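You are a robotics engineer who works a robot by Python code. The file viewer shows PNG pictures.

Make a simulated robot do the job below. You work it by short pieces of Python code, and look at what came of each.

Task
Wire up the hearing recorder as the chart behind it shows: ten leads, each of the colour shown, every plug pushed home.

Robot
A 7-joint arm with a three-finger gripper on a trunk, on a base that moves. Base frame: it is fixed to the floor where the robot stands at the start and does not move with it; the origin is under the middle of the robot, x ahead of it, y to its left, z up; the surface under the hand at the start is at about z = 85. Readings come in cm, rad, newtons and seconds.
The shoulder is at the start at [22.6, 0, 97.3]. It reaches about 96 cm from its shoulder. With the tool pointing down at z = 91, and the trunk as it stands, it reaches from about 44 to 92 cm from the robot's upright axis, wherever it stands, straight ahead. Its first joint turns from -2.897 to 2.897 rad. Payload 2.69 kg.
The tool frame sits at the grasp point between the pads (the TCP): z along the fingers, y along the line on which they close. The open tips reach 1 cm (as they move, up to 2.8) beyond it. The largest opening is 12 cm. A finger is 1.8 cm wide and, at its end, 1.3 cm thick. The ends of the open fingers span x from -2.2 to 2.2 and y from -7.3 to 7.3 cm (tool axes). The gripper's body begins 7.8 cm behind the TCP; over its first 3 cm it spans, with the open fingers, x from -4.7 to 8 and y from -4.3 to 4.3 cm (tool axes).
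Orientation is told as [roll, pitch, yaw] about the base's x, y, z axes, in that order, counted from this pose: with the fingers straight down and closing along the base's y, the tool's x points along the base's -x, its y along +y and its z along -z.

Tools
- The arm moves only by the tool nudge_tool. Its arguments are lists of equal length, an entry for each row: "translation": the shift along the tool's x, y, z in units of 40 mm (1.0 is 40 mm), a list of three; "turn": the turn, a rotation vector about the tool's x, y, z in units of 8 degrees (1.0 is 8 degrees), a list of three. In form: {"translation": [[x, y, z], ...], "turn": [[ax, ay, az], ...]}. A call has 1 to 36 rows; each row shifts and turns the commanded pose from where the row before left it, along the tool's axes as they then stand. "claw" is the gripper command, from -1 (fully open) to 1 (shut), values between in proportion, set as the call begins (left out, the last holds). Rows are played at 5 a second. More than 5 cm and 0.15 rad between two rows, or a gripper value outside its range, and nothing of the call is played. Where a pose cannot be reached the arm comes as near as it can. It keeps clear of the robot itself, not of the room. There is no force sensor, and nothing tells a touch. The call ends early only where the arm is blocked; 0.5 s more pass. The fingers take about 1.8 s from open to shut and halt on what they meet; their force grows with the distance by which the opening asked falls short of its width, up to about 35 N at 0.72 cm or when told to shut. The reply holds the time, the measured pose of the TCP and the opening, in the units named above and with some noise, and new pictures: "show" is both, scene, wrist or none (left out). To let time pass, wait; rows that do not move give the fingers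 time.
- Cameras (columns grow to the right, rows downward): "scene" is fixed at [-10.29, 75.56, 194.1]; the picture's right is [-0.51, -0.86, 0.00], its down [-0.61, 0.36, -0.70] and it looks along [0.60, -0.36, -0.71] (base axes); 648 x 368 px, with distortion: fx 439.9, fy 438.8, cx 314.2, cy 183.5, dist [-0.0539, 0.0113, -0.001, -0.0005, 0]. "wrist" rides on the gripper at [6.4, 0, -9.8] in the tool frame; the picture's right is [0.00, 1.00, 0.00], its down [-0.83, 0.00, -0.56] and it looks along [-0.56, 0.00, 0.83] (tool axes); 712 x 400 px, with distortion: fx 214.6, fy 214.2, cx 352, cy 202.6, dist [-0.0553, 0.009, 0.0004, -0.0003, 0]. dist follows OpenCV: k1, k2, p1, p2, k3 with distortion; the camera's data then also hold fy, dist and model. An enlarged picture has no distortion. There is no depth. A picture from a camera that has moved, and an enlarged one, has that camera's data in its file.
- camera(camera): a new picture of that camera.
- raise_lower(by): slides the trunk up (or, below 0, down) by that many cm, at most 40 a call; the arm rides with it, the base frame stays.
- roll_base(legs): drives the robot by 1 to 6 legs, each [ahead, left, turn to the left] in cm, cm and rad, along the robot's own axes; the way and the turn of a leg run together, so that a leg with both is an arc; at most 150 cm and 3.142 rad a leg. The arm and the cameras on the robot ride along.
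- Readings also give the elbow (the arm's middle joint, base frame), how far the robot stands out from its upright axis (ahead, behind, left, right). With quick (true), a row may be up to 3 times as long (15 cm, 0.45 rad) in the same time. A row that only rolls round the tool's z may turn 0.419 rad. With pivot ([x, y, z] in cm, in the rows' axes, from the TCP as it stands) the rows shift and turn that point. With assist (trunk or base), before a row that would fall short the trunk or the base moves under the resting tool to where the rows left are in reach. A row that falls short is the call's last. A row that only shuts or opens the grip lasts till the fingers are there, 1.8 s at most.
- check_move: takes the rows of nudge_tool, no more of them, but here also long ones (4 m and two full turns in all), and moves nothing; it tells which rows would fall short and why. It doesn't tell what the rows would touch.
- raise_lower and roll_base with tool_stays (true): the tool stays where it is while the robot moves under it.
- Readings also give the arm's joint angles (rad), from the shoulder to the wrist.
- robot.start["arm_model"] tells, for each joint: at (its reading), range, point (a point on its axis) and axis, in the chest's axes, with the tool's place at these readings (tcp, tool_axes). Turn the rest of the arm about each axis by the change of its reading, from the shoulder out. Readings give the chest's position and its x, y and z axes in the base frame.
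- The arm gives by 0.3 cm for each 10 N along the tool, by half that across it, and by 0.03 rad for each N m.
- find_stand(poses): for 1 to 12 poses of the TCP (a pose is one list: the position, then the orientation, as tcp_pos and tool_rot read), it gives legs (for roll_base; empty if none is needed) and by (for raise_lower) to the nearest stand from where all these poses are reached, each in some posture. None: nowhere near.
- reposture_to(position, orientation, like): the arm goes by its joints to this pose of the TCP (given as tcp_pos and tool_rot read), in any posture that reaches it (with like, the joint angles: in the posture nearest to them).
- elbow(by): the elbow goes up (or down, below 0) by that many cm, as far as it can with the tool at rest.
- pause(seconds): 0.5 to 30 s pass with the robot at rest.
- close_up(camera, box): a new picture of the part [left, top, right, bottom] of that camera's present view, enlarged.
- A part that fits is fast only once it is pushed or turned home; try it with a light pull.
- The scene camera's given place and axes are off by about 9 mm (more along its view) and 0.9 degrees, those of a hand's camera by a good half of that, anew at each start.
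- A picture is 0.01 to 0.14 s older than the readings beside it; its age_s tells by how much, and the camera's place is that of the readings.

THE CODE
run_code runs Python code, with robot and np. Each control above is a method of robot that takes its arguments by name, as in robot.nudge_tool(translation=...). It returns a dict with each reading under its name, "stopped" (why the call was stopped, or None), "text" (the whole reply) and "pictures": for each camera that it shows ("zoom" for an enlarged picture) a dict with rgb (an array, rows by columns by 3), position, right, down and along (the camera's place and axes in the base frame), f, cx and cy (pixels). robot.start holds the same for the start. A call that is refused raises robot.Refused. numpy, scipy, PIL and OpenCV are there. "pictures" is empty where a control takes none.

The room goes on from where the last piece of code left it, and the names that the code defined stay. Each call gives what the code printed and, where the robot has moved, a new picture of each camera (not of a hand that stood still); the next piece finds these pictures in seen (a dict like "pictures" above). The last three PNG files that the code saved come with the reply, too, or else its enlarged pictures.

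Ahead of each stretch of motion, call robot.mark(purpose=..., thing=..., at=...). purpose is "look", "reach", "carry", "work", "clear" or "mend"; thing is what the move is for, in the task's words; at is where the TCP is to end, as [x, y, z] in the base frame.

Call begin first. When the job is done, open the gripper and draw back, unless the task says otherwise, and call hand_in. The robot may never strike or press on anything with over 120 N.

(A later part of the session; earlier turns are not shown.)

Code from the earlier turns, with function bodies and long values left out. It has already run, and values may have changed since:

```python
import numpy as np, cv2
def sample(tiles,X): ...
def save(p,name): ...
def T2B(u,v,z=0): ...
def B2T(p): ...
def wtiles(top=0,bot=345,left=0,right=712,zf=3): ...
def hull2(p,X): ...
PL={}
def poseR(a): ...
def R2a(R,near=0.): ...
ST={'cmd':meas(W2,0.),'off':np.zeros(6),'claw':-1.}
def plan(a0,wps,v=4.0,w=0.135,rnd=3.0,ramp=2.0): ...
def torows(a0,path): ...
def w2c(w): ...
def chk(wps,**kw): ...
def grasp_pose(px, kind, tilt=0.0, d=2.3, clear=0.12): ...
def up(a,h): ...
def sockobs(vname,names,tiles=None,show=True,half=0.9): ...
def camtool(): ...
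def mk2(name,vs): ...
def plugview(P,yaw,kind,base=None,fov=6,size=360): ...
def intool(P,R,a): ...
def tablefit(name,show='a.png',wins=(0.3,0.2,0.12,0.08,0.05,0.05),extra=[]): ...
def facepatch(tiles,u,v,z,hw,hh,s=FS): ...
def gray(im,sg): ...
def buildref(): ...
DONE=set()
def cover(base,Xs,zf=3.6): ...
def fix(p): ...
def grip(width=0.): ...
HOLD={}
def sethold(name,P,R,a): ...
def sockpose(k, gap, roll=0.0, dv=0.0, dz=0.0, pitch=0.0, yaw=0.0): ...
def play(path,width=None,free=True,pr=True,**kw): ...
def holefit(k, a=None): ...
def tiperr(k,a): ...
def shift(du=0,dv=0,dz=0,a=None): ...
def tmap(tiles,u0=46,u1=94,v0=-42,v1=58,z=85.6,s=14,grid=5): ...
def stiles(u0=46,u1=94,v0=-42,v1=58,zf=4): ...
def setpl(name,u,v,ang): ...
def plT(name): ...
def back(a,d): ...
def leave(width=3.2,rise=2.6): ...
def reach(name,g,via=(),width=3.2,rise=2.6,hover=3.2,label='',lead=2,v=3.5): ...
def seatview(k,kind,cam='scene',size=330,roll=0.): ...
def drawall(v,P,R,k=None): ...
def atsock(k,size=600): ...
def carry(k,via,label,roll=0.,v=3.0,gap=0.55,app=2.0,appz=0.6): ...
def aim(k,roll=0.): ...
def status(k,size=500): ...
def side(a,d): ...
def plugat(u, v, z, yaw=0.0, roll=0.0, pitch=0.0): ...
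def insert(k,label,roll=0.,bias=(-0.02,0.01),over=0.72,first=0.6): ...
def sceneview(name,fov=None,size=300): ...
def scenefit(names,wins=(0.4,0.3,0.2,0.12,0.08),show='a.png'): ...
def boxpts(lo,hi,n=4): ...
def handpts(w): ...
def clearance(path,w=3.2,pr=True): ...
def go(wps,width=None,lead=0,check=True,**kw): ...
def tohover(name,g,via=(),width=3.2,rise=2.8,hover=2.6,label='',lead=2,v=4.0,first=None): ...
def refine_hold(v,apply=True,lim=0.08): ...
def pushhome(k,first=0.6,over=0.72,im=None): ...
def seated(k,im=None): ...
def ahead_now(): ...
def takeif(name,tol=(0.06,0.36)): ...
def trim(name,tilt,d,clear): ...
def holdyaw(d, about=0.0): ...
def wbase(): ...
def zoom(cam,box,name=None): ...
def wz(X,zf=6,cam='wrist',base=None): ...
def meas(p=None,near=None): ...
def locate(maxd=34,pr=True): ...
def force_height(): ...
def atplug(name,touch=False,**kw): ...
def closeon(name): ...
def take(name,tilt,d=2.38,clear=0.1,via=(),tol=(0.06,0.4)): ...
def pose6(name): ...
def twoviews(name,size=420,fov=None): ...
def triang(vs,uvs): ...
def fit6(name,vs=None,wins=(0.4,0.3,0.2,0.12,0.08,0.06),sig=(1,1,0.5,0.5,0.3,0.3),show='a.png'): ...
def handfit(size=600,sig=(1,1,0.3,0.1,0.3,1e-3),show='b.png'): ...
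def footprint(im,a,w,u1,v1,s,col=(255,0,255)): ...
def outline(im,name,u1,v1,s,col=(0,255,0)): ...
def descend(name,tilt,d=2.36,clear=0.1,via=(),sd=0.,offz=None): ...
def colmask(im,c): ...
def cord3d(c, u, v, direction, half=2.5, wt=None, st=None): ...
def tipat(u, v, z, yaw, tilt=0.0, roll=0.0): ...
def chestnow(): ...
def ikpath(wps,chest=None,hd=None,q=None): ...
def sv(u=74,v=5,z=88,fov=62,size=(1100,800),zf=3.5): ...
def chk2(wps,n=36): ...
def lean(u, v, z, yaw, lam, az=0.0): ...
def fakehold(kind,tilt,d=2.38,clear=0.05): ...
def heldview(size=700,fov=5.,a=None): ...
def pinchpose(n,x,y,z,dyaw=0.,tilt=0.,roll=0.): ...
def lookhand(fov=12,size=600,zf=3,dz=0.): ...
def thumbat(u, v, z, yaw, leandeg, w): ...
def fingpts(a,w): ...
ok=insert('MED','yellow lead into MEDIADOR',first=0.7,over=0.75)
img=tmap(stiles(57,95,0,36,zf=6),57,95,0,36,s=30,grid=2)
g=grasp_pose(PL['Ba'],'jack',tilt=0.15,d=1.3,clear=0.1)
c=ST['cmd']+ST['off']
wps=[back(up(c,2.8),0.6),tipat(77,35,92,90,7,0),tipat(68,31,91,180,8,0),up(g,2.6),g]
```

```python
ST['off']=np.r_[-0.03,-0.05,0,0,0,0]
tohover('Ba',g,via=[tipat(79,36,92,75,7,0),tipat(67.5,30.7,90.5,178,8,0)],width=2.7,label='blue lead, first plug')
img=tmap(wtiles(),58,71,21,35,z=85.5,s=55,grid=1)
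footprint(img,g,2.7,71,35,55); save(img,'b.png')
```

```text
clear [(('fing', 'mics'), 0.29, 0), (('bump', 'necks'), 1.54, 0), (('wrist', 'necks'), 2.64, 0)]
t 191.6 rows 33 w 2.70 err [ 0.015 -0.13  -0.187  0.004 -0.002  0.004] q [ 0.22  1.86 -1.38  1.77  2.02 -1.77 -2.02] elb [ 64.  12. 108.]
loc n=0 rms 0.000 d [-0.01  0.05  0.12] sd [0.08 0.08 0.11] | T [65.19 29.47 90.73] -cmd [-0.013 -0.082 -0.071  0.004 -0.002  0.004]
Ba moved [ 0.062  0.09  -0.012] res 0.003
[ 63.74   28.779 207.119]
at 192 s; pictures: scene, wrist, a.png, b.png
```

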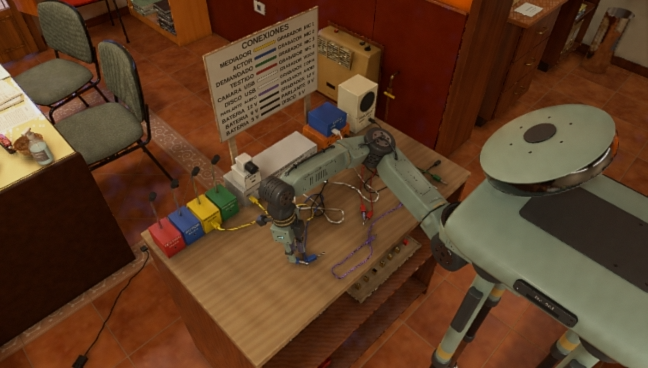

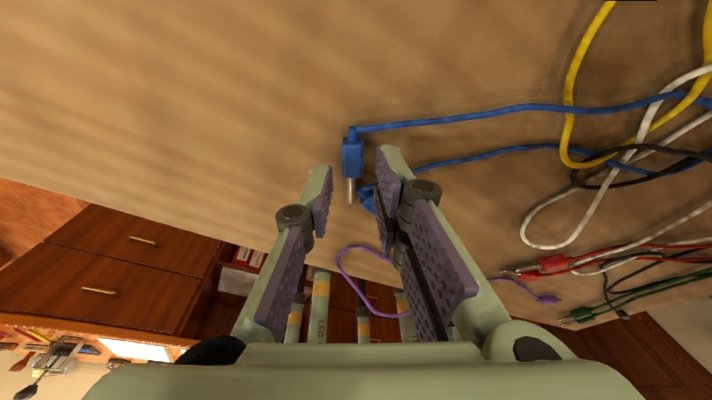

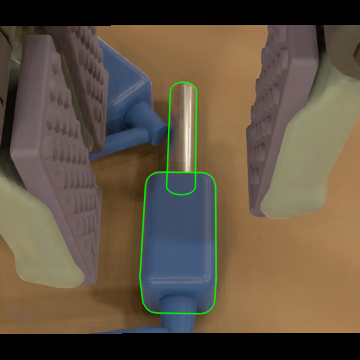

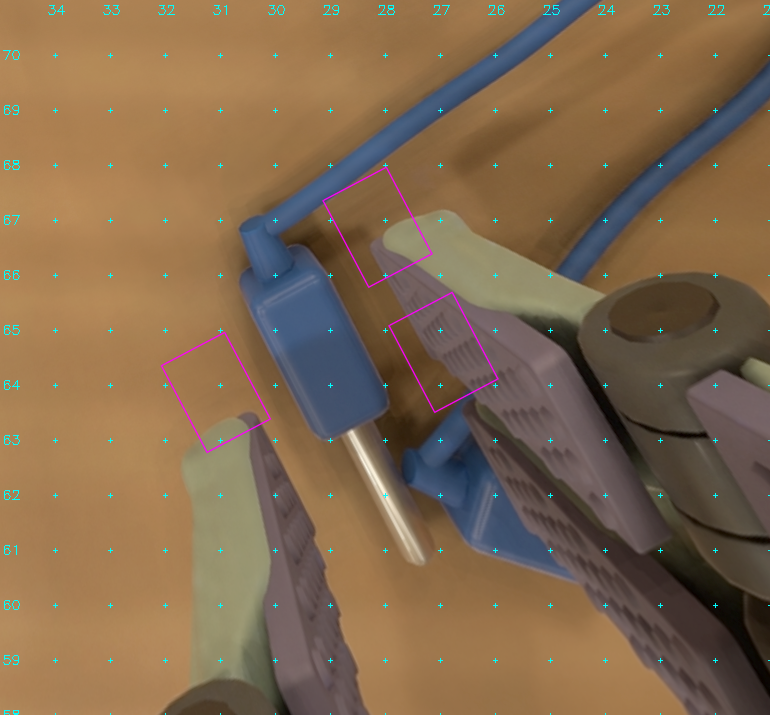

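```python
take('Ba',0.15,1.42,-0.04,tol=(-1.0,-0.5))
```

```text
clear []
t 192.8 rows 5 w 2.70 err [ 0.002 -0.234  0.016  0.005 -0.005  0.005] q [ 0.23  1.83 -1.41  1.79  1.99 -1.73 -2.01] elb [ 65.  12. 107.]
loc n=0 rms 0.000 d [ 0.02  0.09 -0.  ] sd [0.08 0.1  0.08] | T [65.37 29.56 88.06] -cmd [-0.007 -0.141  0.015  0.005 -0.005  0.005]
height set by touch, change 0.098
Ba moved [ 0.021 -0.003 -0.005] res 0.005
plug in tool [-1.425 -0.051  2.639] yaw -0.01
ahead -0.78 lowest corner 0.07
hold [-1.425 -0.051  2.639] ypr [-0.01   0.145 -0.006]
pin dy [np.float64(-0.012), np.float64(-0.018)] body front dx 0.002
t 193.8 width 1.52 None
pin dy [np.float64(0.022), np.float64(0.166)] body front dx -0.086
plug rose in the hand by -0.101
pin dy [np.float64(0.024), np.float64(0.164)] body front dx 0.006
at 194 s; pictures: scene, wrist, a.png
```

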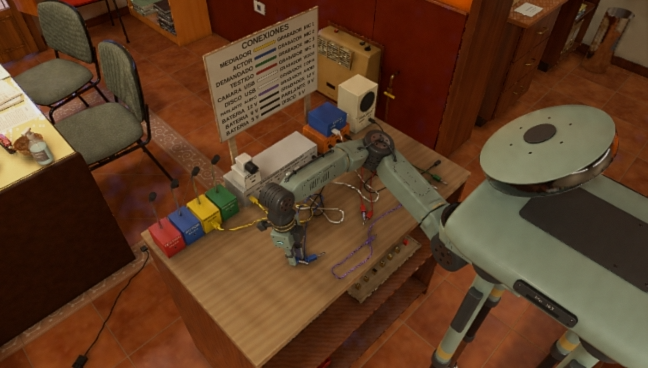

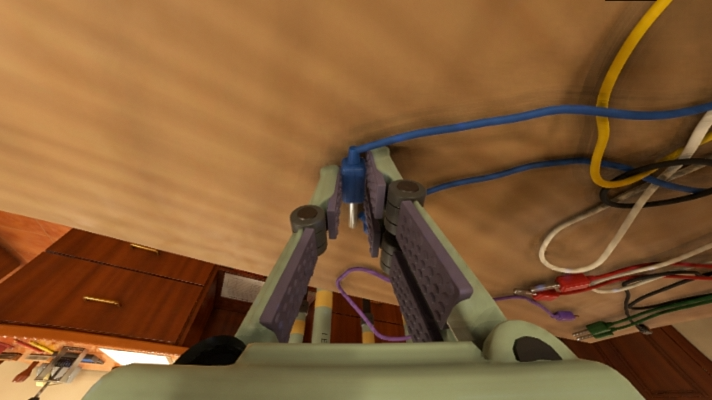

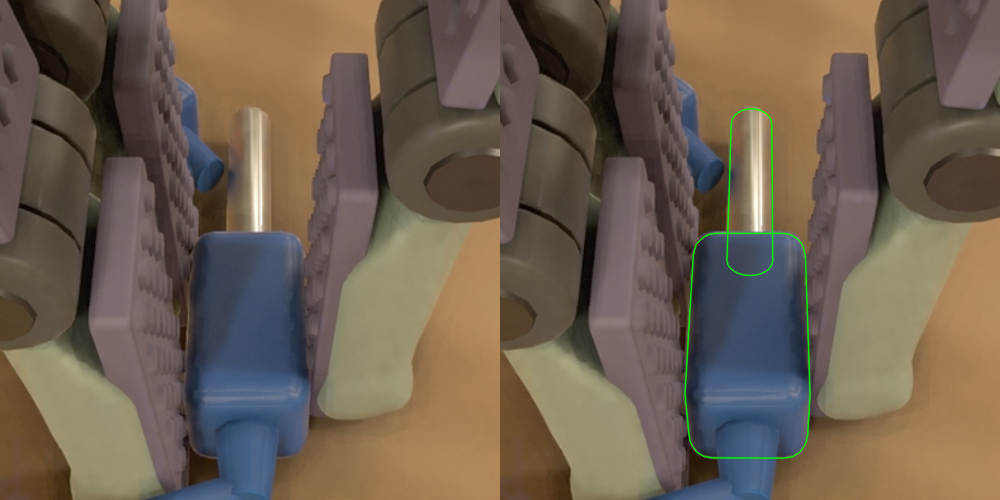

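```python
HOLD['p']=HOLD['p']+0.045*HOLD['R'][:,2]-0.04*HOLD['R'][:,0]; HOLD['dx0']=0.
ST['off']=np.r_[-0.03,-0.05,0,0,0,0]
RL=0.44
via=[plugat(64.2,28.8,88.6,200),plugat(70,30,90.6,120),plugat(79,26,91.0,35,0.15),plugat(83.5,21.5,90.2,5,0.38)]
r=chk2(via+[sockpose('M2',0.55,RL),sockpose('M2',-2.3,RL)]); print(r)
clearance([sockpose('M2',-2.1,RL)],2.6)
if r.startswith('every row'):
    carry('M2',via,'blue lead to MIC 2',roll=RL,v=3.0,app=1.6)
    o=refine_hold(ST['v'],False)
```

```text
every row is in reach
clear [(('fing', 'rec'), 0.03, 0), (('fing', 'cam'), 0.49, 0), (('palm', 'lens'), 1.35, 0)]
clear [(('fing', 'rec'), 2.68, 31), (('palm', 'lens'), 2.73, 31), (('fing', 'lens'), 3.05, 31)]
t 200.6 rows 32 w 1.52 err [ 0.198 -0.15  -0.141  0.006  0.002 -0.003] q [ 0.66  1.79 -1.42  1.63  1.91 -1.26  1.02] elb [ 64.  -3. 106.]
loc n=9 rms 0.013 d [-0.16 -0.02  0.06] sd [0.03 0.02 0.03] | T [86.36 19.1  90.27] -cmd [ 0.044 -0.195 -0.072  0.006  0.002 -0.001]
hole [ 0.02   0.015 -0.002  0.004] tip [-0.516 -0.139 -0.065]
pin dy [np.float64(0.042), np.float64(0.054)] body front dx 0.002
at 201 s; pictures: scene, wrist, a.png
```

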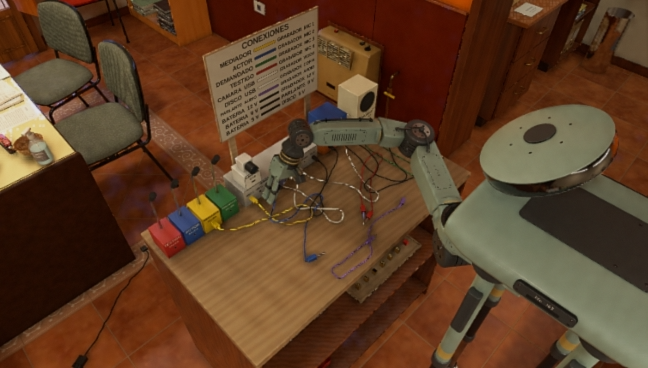

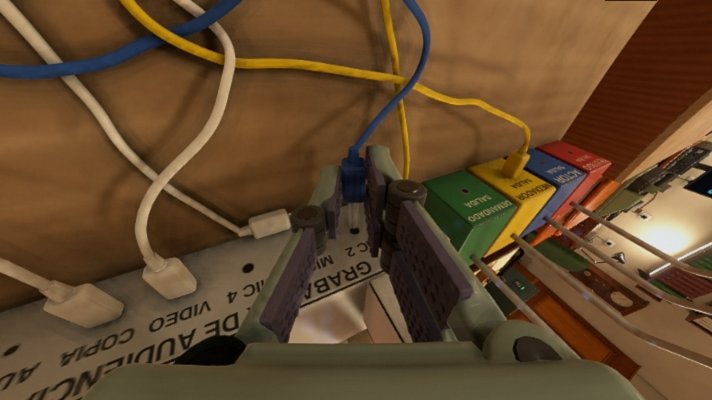

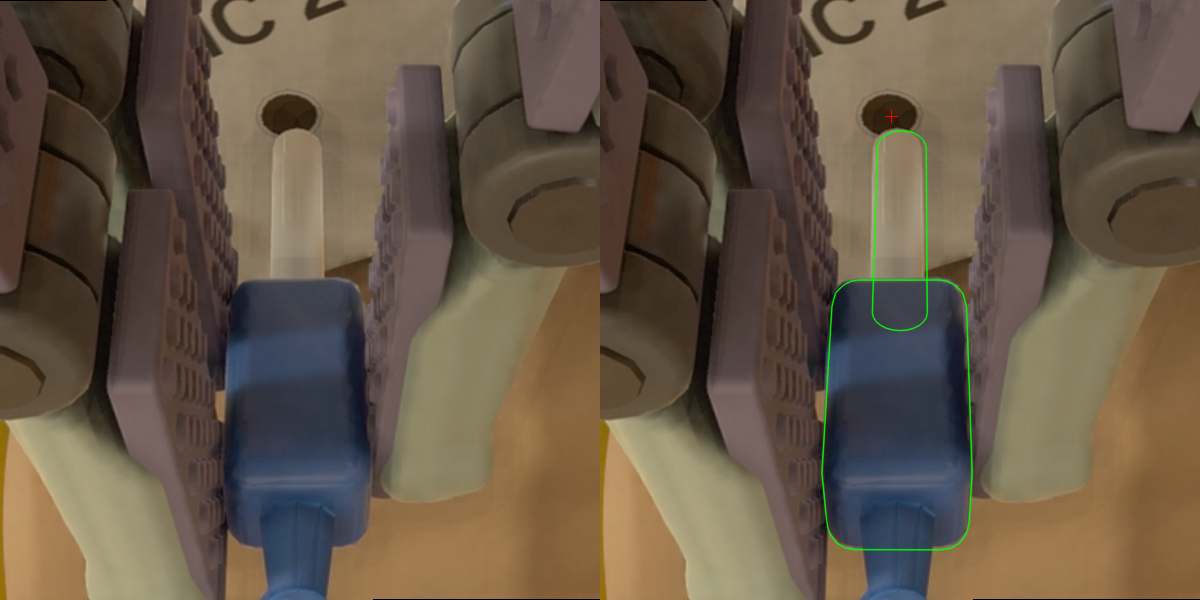

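```python
def enter(k,label,roll=0.,bias=(-0.02,0.01),first=0.7):
    hf=ST['hf']; off=ST['loc']-ST['cmd']; t0=tiperr(k,ST['loc']); pl=HOLD['D']['pl']; print('trim v %.3f z %.3f'%(hf[0]-t0[1],hf[1]-t0[2]))
    tg=lambda depth:sockpose(k,-depth,roll,dv=hf[0]+bias[0],dz=hf[1]+bias[1])-off
    ST['tg']=tg; robot.mark(purpose='work',thing=label,at=sockpose(k,-pl,roll)[:3].tolist())
    play([tg(min(t0[0]+0.15,-0.3)),tg(-0.15),tg(0.2),tg(first)],pr=False)
    a=locate(pr=False); t1=tiperr(k,a); v,P,R=heldview(size=400); o,dx=refine_hold(v,False); print('entered',t1,'+dx %.2f'%(t1[0]+dx-HOLD.get('dx0',0)))
    save(np.hstack([v['rgb'],drawall(v,P,R,k)]),'a.png')
    return t1[0]+dx-HOLD.get('dx0',0)>0.17
o=refine_hold(ST['v'],True)
if enter('M2','blue lead into MIC 2',roll=RL):
    tg=ST['tg']; play([tg(1.3),tg(1.8),tg(2.02)])
    a=locate(); print(tiperr('M2',a)); v,P,R=heldview(size=500); refine_hold(v,False); save(np.hstack([v['rgb'],drawall(v,P,R,'M2')]),'b.png')
```

```text
pin dy [np.float64(0.042), np.float64(0.054)] body front dx 0.002
trim v 0.109 z 0.057
pin dy [np.float64(-0.012), np.float64(-0.002)] body front dx 0.014
entered [ 0.629  0.03  -0.021] +dx 0.64
t 202.6 rows 3 w 1.52 err [-0.117 -0.181 -0.166  0.001 -0.008 -0.006] q [ 0.61  1.78 -1.42  1.53  1.91 -1.29  0.98] elb [ 65.  -1. 105.]
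loc n=12 rms 0.014 d [-0.09  0.03  0.08] sd [0.02 0.01 0.02] | T [88.67 19.3  90.34] -cmd [-0.195 -0.173 -0.078 -0.001 -0.007 -0.005]
[ 1.778  0.062 -0.025]
pin dy [np.float64(-0.018), np.float64(-0.096)] body front dx 0.006
at 203 s; pictures: scene, wrist, a.png, b.png
```

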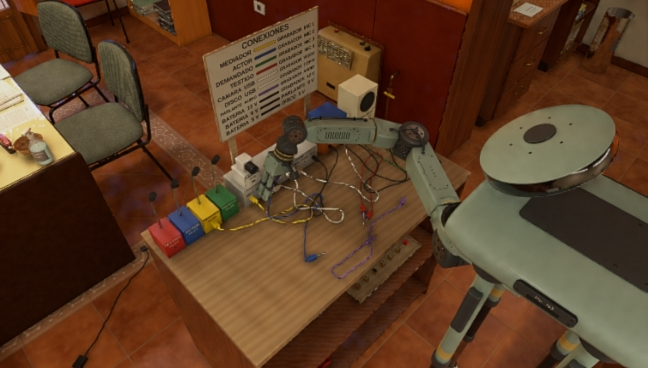

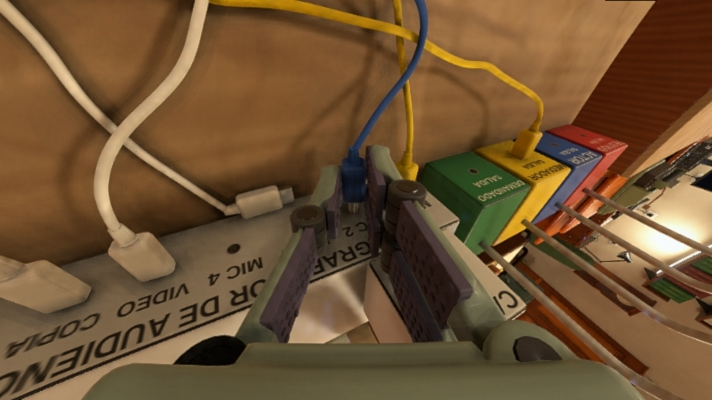

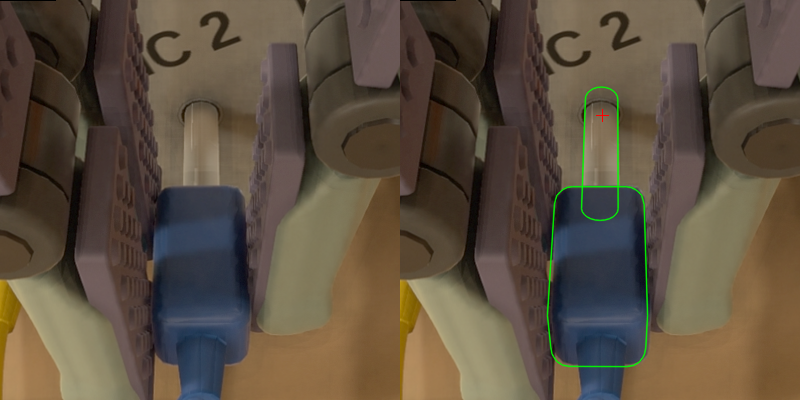

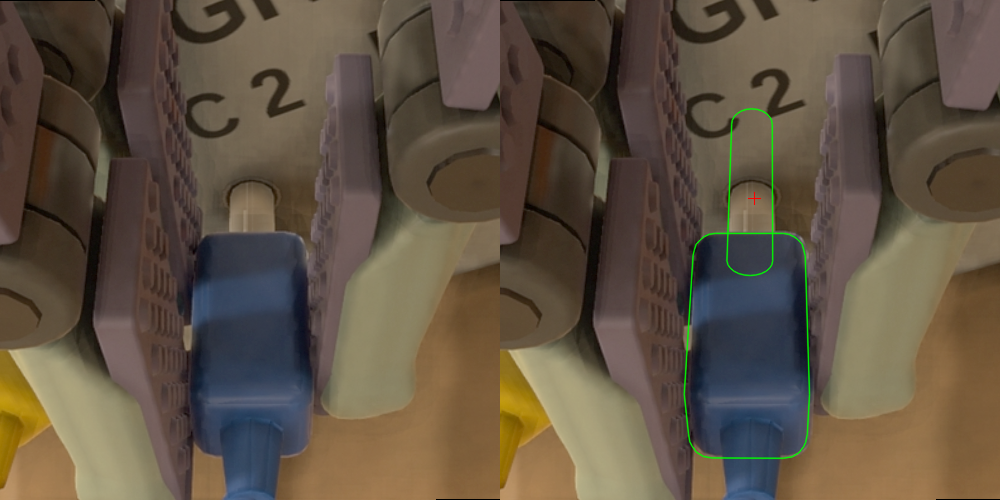

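```python
def regrip_in(k,shiftback,w=2.3):
    tg=ST['tg']; d0=tiperr(k,ST['loc'])[0]
    play([tg(d0),tg(d0),tg(d0-shiftback*0.55),tg(d0-shiftback)],width=w,pr=False)
    a=locate(pr=False); d1=tiperr(k,a)[0]; HOLD['p']=HOLD['p']+HOLD['R'][:,0]*(d0-d1)
    v,P,R=heldview(size=500); o,dx=refine_hold(v,False); save(np.hstack([v['rgb'],drawall(v,P,R,k)]),'b.png')
    ah=-(HOLD['p']-np.array([-2.2,0,2.75]))@(-HOLD['R'][:,0])+dx; print('hand back %.2f, ahead %.2f'%(d0-d1,ah)); return d0,dx,ah
d0,dx,ah=regrip_in('M2',1.05)
if 0.08<ah<0.45 and abs(dx)<0.2:
    grip(0.); a=locate(pr=False); v,P,R=heldview(size=400); o,dx=refine_hold(v,False); print(tiperr('M2',a))
    tg=ST['tg']; play([tg(d) for d in (2.3,2.8,3.25,3.7,3.7,3.7,3.2,2.83)]); seated('M2',v['rgb'])
```

```text
pin dy [np.float64(-0.02), np.float64(0.142)] body front dx 0.01
hand back 1.16, ahead 0.35
t 204.5 width 1.51 None
pin dy [np.float64(-0.04), np.float64(-0.15)] body front dx 0.034
[ 1.766  0.097 -0.021]
t 206.5 rows 8 w 1.51 err [ 0.318 -0.072 -0.114  0.004  0.001  0.001] q [ 0.61  1.77 -1.42  1.54  1.9  -1.28  0.98] elb [ 65.  -1. 105.]
loc n=12 rms 0.014 d [-0.16  0.11  0.  ] sd [0.02 0.01 0.02] | T [88.69 19.35 90.31] -cmd [ 0.15  -0.021 -0.108  0.003  0.001  0.001]
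pin dy [np.float64(-0.106), np.float64(0.086)] body front dx 0.058
tip [ 2.979  0.13  -0.011] gap to face -0.075
at 207 s; pictures: scene, wrist, b.png, a.png
```

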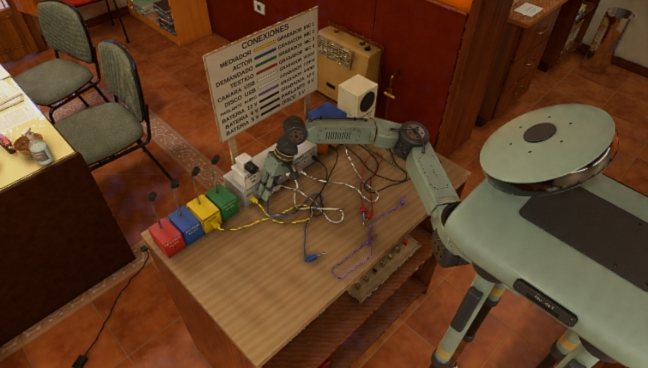

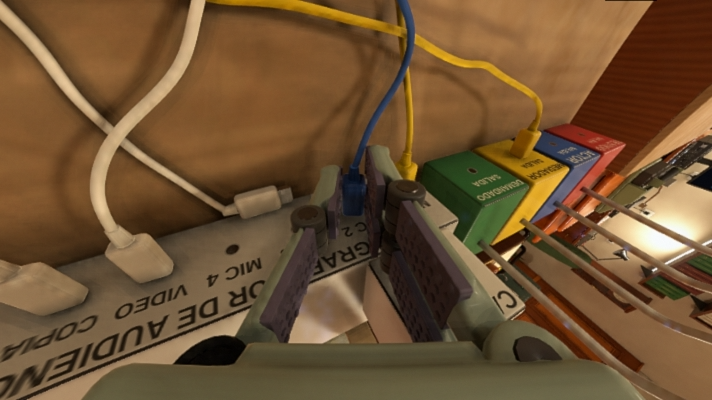

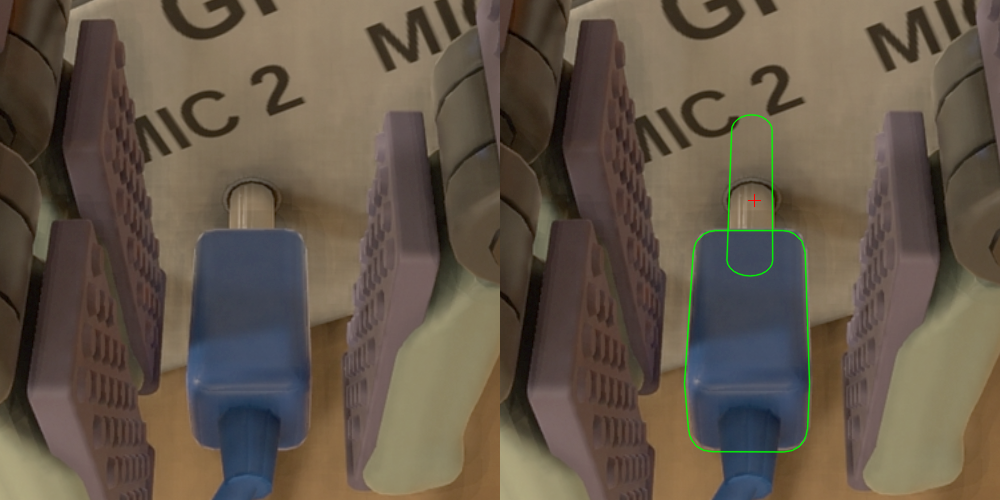

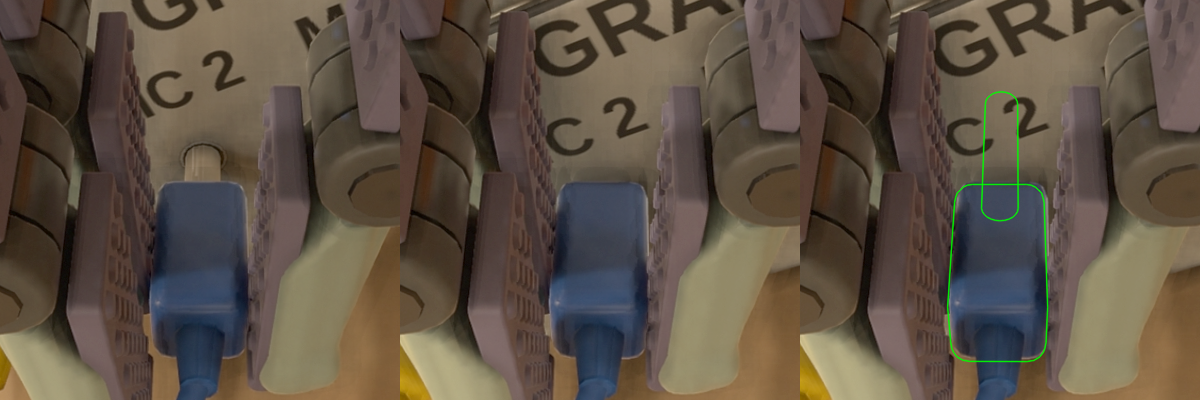

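```python
img=tmap(wtiles(),78,93,3,22,z=85.3,s=45,grid=1)
save(img,'a.png')
img=tmap(stiles(57,95,-4,36,zf=5),57,95,-4,36,s=26,grid=2)
save(img,'b.png')
print(B2T(fix(wbase())['position']))
```

```text
[80.93  15.517 97.954]
at 207 s; pictures: a.png, b.png
```

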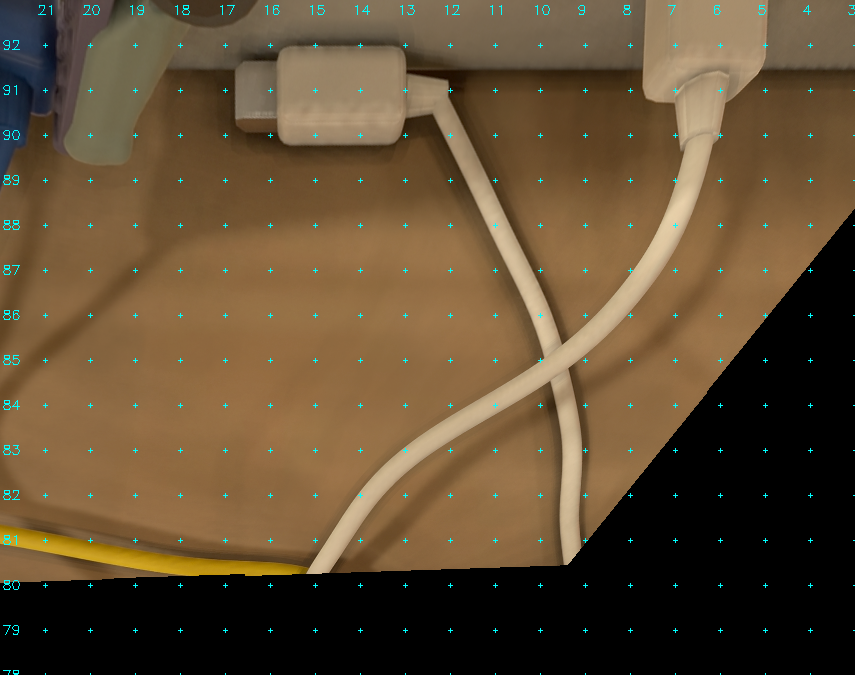

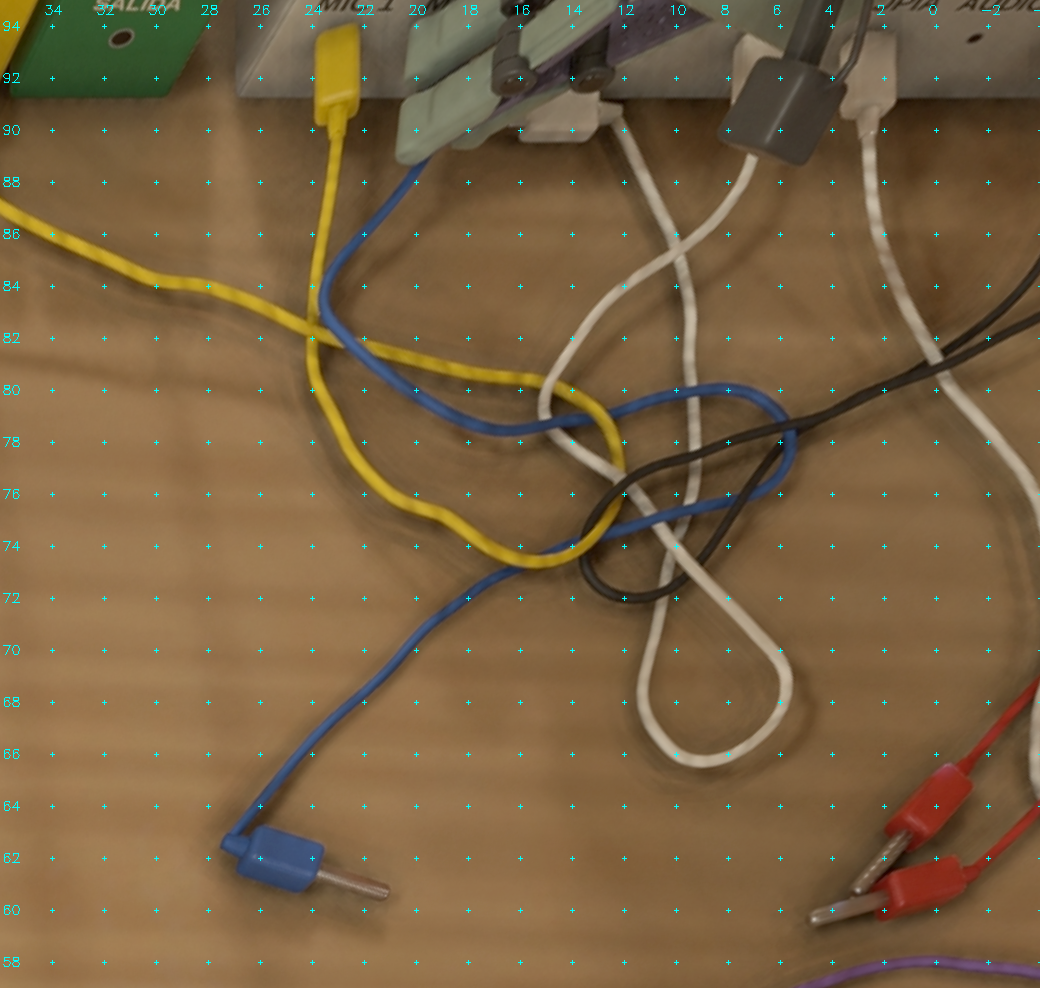

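```python
c=ST['cmd']+ST['off']; fz=poseR(c)[:,2]
first=c.copy(); first[:3]+=-1.7*fz+T2B(-0.9,0,0)
gW=side(tipat(87.9,10.97,85.04,24),0.12)
wps=[first,tipat(87.0,15.0,88.6,12,4,10),up(side(gW,0.7),1.9)]
print(chk2(wps+[gW]))
robot.mark(purpose='reach',thing='white camera lead, cord behind the free plug',at=gW[:3].tolist())
go(wps,width=2.4,lead=2,v=[1.8,2.5,2.0],ramp=1.8)
a=locate()
img=tmap(wtiles(),82,93,6,18,z=85.28,s=70,grid=1); footprint(img,gW,1.3,93,18,70); save(img,'a.png')
```

```text
every row is in reach
clear [(('fing', 'rec'), 0.75, 0), (('fing', 'cam'), 1.15, 0), (('palm', 'lens'), 1.5, 0)]
t 209.2 rows 10 w 2.40 err [ 0.161 -0.118 -0.031 -0.001 -0.002 -0.   ] q [ 0.52  1.89 -1.53  1.39  1.88 -1.66  0.48] elb [ 64.   2. 109.]
loc n=13 rms 0.011 d [-0.12  0.07 -0.01] sd [0.02 0.01 0.02] | T [87.61 11.69 89.71] -cmd [ 0.023 -0.066 -0.035 -0.002 -0.001  0.001]
at 209 s; pictures: scene, wrist, a.png
```

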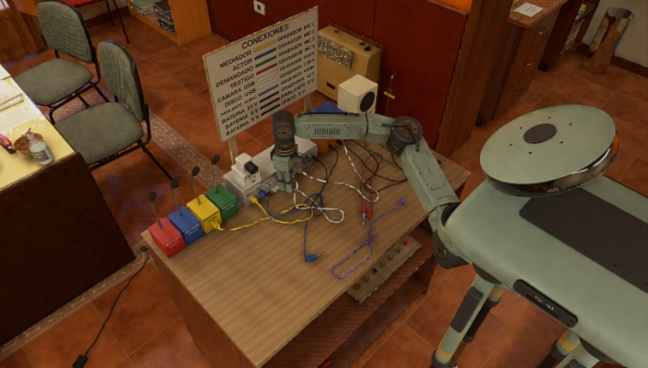

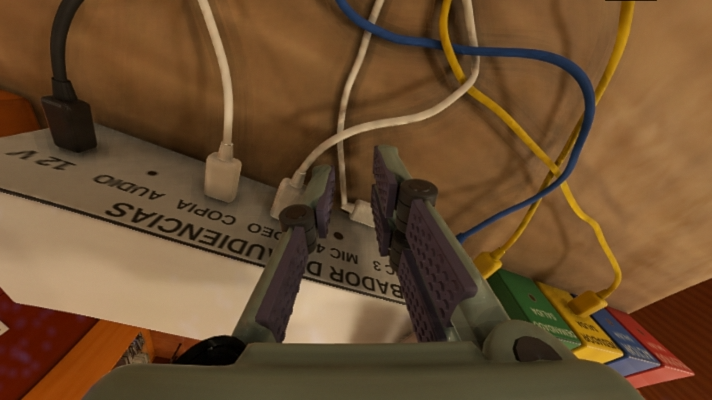

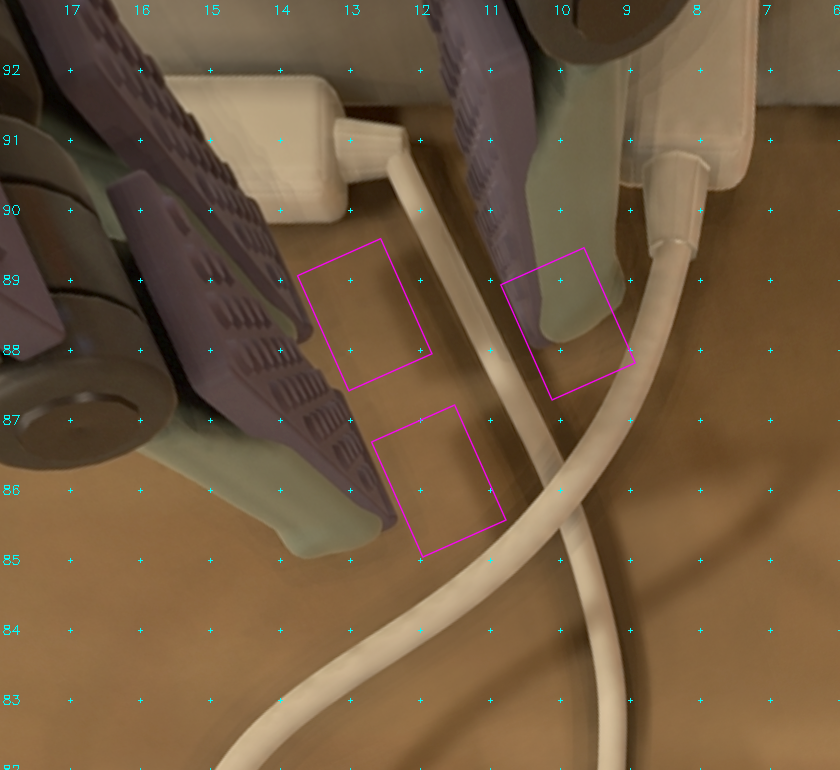

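```python
ST['off']=np.r_[(ST['loc']-ST['cmd'])[:3]*[1,1,0.5],0,0,0]
gW=side(tipat(87.9,10.97,85.06,25),0.02)
go([up(side(gW,0.1),1.1),gW],width=1.3,v=0.8,ramp=1.2)
a=locate(); im0=lookhand(10,600)
grip(0.); w=ST['last']['width']
if 0.1<w<0.5:
    c=ST['cmd']+ST['off']; tgt=shift(-4.3,2.5,0.15,a=c); tgt[3]-=np.radians(14)
    robot.mark(purpose='carry',thing='white camera lead, free plug (pulled off the recorder\'s foot)',at=tgt[:3].tolist())
    go([shift(-1.6,0.4,0.2,a=c),tgt],v=1.3,ramp=1.5)
    a=locate()
save(np.hstack([im0,lookhand(14,600,2.5)]),'a.png')
```

```text
clear [(('fing', 'rec'), 1.47, 3), (('palm', 'rec'), 3.86, 3), (('bump', 'rec'), 4.06, 3)]
t 210.4 rows 4 w 1.24 err [-0.045 -0.1   -0.016 -0.002 -0.001 -0.001] q [ 0.53  1.86 -1.54  1.41  1.85 -1.65  0.46] elb [ 64.   2. 108.]
loc n=9 rms 0.011 d [-0.05  0.12  0.07] sd [0.02 0.02 0.02] | T [87.77 11.08 87.94] -cmd [-0.117 -0.011  0.059 -0.005 -0.001 -0.002]
t 211.7 width 0.3 None
clear [(('fing', 'rec'), 1.85, 0), (('palm', 'rec'), 3.91, 0), (('bump', 'rec'), 4.11, 0)]
t 213.4 rows 6 w 0.30 err [ 0.105 -0.108 -0.18  -0.001  0.004 -0.002] q [ 0.56  1.89 -1.53  1.58  1.89 -1.61  0.83] elb [ 64.   1. 109.]
loc n=11 rms 0.012 d [-0.07 -0.01  0.07] sd [0.02 0.02 0.03] | T [83.59 13.41 87.91] -cmd [ 0.042 -0.144 -0.113 -0.003  0.004 -0.002]
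at 213 s; pictures: scene, wrist, a.png
```

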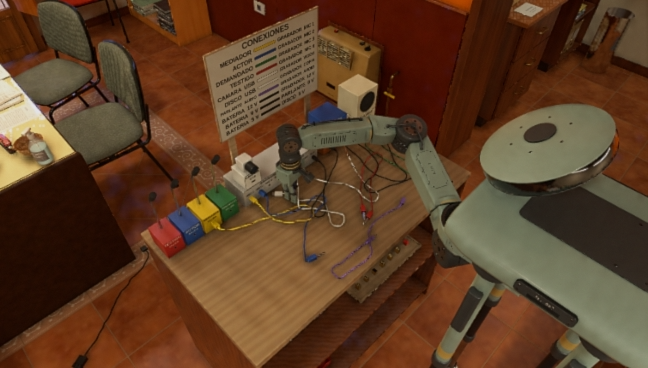

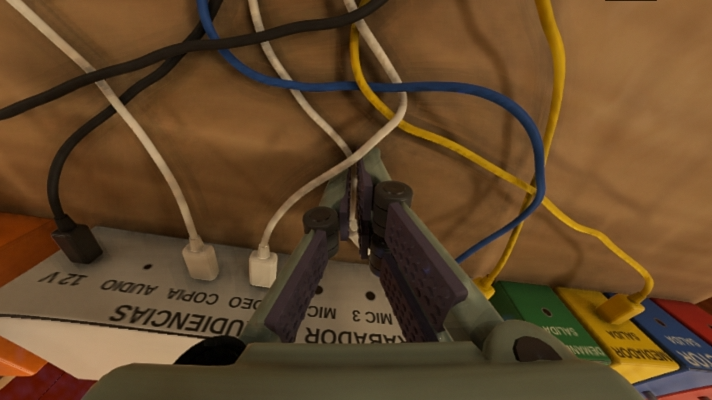

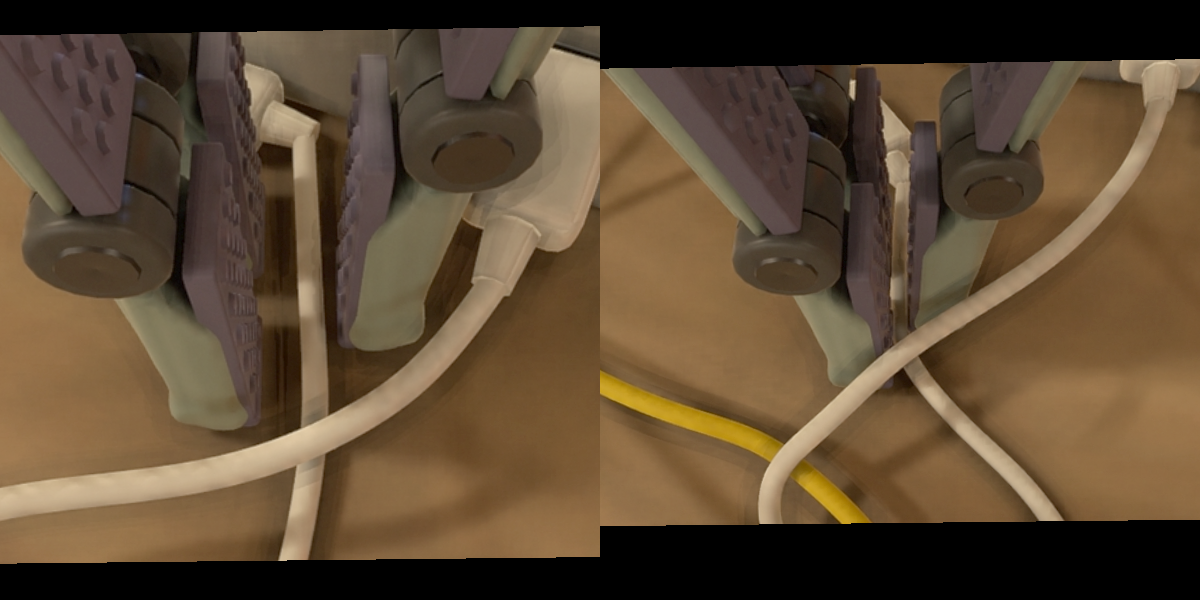

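```python
save(sv(87.5,15.5,86,11,(800,700),6),'a.png')
setpl('W1a',89.2,16.5,38); scenefit(['W1a'],show='b.png',wins=(0.6,0.5,0.4,0.3,0.2,0.12,0.08))
```

```text
W1a [89.286 16.309 44.286] moved [ 0.131 -0.163  0.11 ] res 0.006
at 213 s; pictures: a.png, b.png
```

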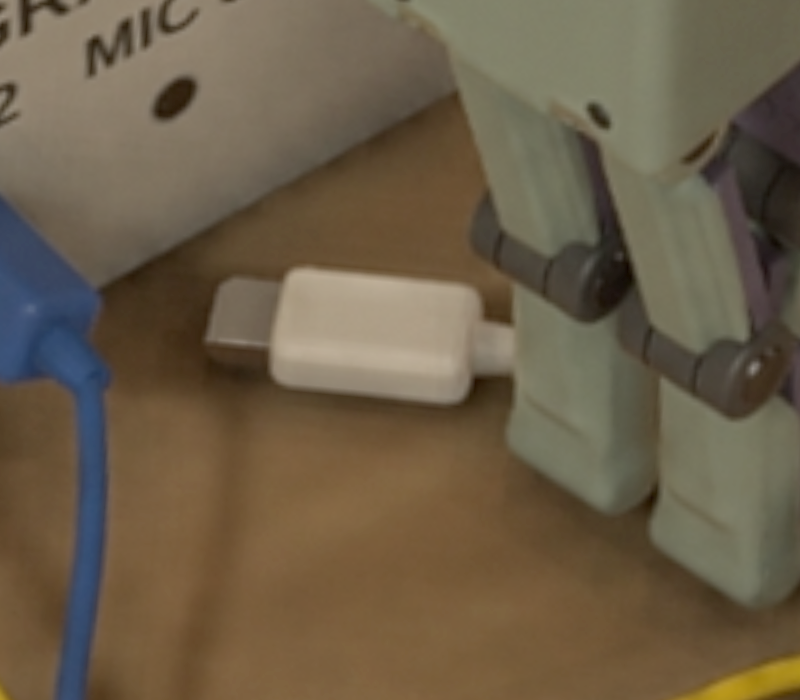

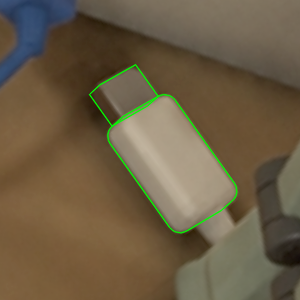

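```python
g=grasp_pose(PL['W1a'],'usb',tilt=0.165,d=2.8,clear=0.03)
c=ST['cmd']+ST['off']
tohover('W1a',g,via=[],width=3.0,hover=1.35,lead=1,first=shift(0.5,0.1,0.9,a=c),label='white camera lead, free plug',v=1.5)
save(lookhand(12,700),'b.png')
```

```text
clear [(('fing', 'rec'), 1.71, 6), (('bump', 'cam'), 3.7, 6), (('bump', 'lens'), 3.89, 6)]
t 215.9 rows 8 w 3.01 err [ 0.127 -0.158  0.041 -0.005 -0.003 -0.003] q [ 0.59  1.84 -1.45  1.56  1.8  -1.53  0.22] elb [ 64.  -0. 107.]
loc n=8 rms 0.010 d [-0.14  0.13 -0.02] sd [0.02 0.02 0.02] | T [86.89 14.07 89.55] -cmd [-0.047 -0.048  0.031 -0.004 -0.002 -0.002]
W1a moved [-0.153  0.19  -0.055] res 0.009
[89.186 16.532 41.143]
at 216 s; pictures: scene, wrist, a.png, b.png
```

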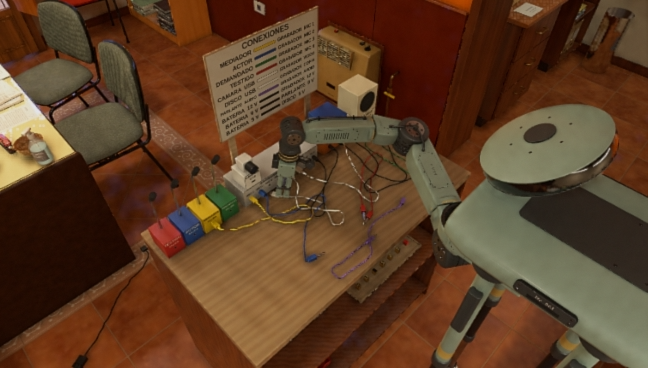

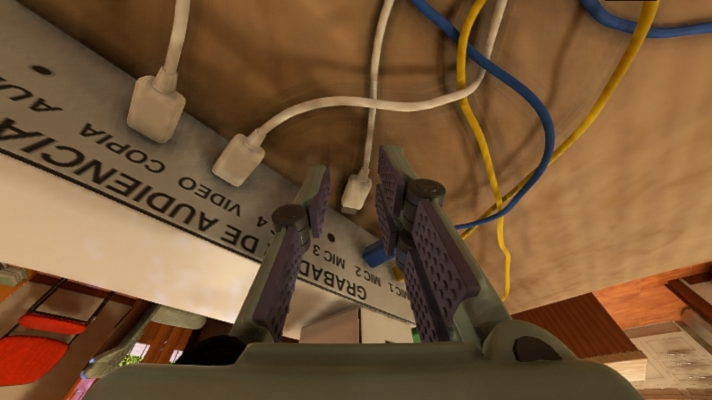

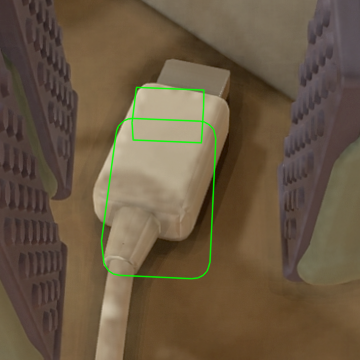

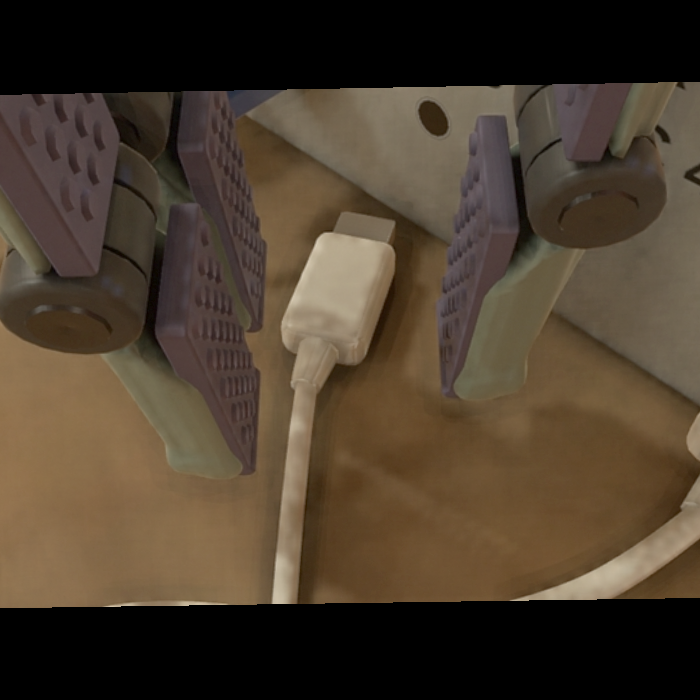

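```python
setpl('W1a',89.85,17.1,29); tablefit('W1a',show='b.png',wins=(0.4,0.3,0.2,0.12,0.08,0.05,0.05)); print(plT('W1a'))
g=grasp_pose(PL['W1a'],'usb',tilt=0.165,d=2.8,clear=0.03); clearance([g],2.9)
img=tmap(wtiles(),82,93,9,23,z=85.4,s=60,grid=1); footprint(img,g,2.8,93,23,60); save(img,'a.png')
# finger profile, rear face of the rear finger (tool x=2.2) and thumb (x=0.9)
a=ST['loc']; Rt=poseR(a); ts=[fix(t) for t in wtiles()] if False else wtiles()
ys=np.arange(-4.5,4.5,0.015); zs=np.arange(-6,3.2,0.015)
X=a[:3]+np.stack(np.broadcast_arrays(2.2,ys[None],zs[:,None]),-1)@Rt.T
im=sample(ts,X).astype(np.uint8).copy()
for y in range(-4,5): cv2.line(im,(int((y+4.5)/0.015),0),(int((y+4.5)/0.015),im.shape[0]),(0,255,255),1)
for z in range(-6,4): cv2.line(im,(0,int((z+6)/0.015)),(im.shape[1],int((z+6)/0.015)),(0,255,255),1); cv2.putText(im,str(z),(2,int((z+6)/0.015)-2),0,0.4,(0,255,255))
save(im,'c.png')
```

```text
W1a moved [ 0.181 -0.261 -0.016] res 0.005
[89.959 16.801 28.09 ]
clear [(('fing', 'rec'), 2.02, 0), (('bump', 'cam'), 2.6, 0), (('bump', 'lens'), 2.89, 0)]
at 216 s; pictures: b.png, a.png, c.png
```

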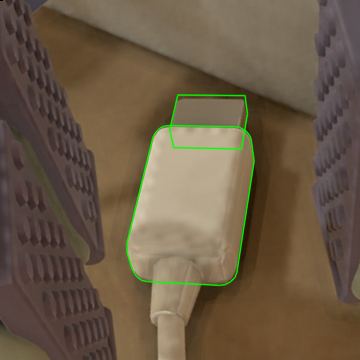

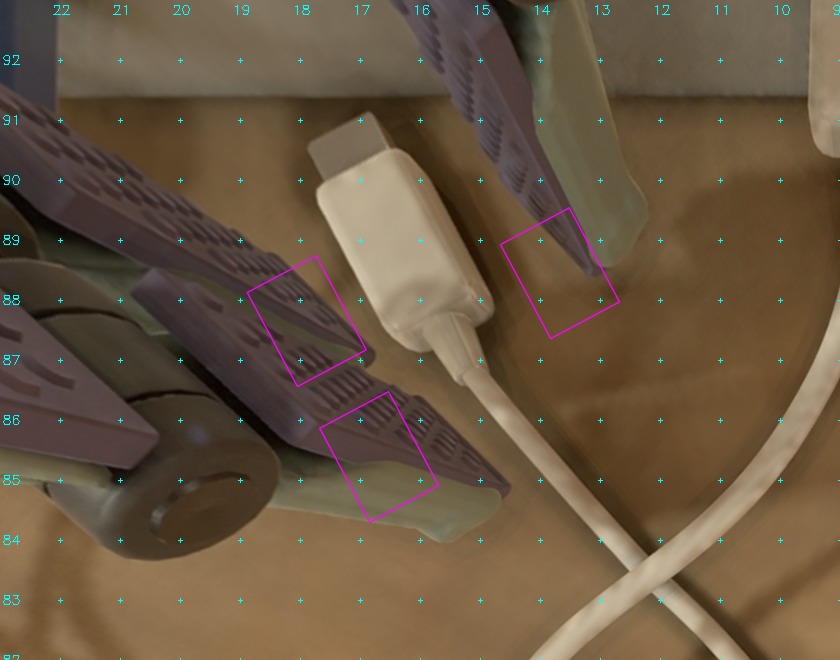

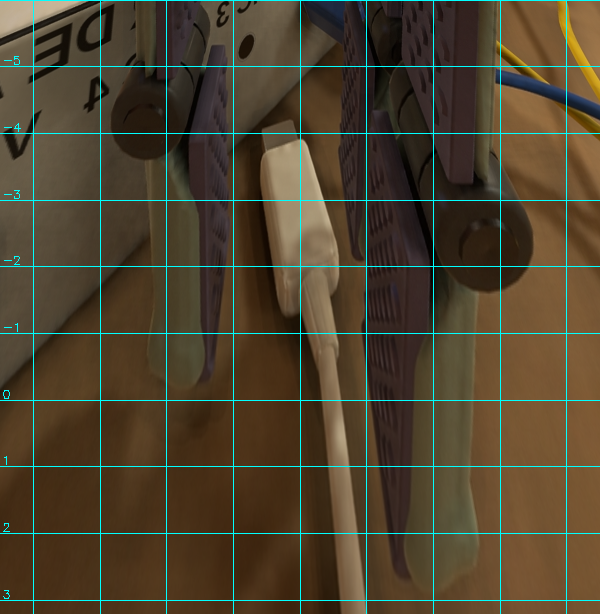

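```python
take('W1a',0.165,2.78,-0.02,tol=(0.42,0.68))
```

```text
clear [(('fing', 'rec'), 1.79, 0), (('bump', 'cam'), 2.58, 3), (('bump', 'lens'), 2.89, 3)]
t 217.0 rows 4 w 3.01 err [ 0.193 -0.132  0.039  0.002 -0.005  0.   ] q [ 0.56  1.86 -1.5   1.56  1.78 -1.5   0.53] elb [ 64.   1. 108.]
loc n=7 rms 0.011 d [-0.18  0.1   0.1 ] sd [0.02 0.03 0.02] | T [87.13 15.24 88.18] -cmd [-0.013 -0.076  0.14   0.004 -0.005 -0.   ]
W1a moved [ 0.005  0.016 -0.006] res 0.003
plug in tool [-2.782  0.04   3.16 ] yaw -0.009
ahead 0.64 lowest corner 0.06
hold [-2.782  0.04   3.16 ] ypr [-0.009  0.16  -0.001]
pin dy [np.float64(0.002)] body front dx -0.05
t 217.9 width 1.7 None
hold [-2.755 -0.07   3.122] ypr [-0.006  0.169 -0.006]
hand moved [-0.068  0.086 -0.063]
pin dy [np.float64(0.006)] body front dx -0.038
at 218 s; pictures: scene, wrist, a.png
```

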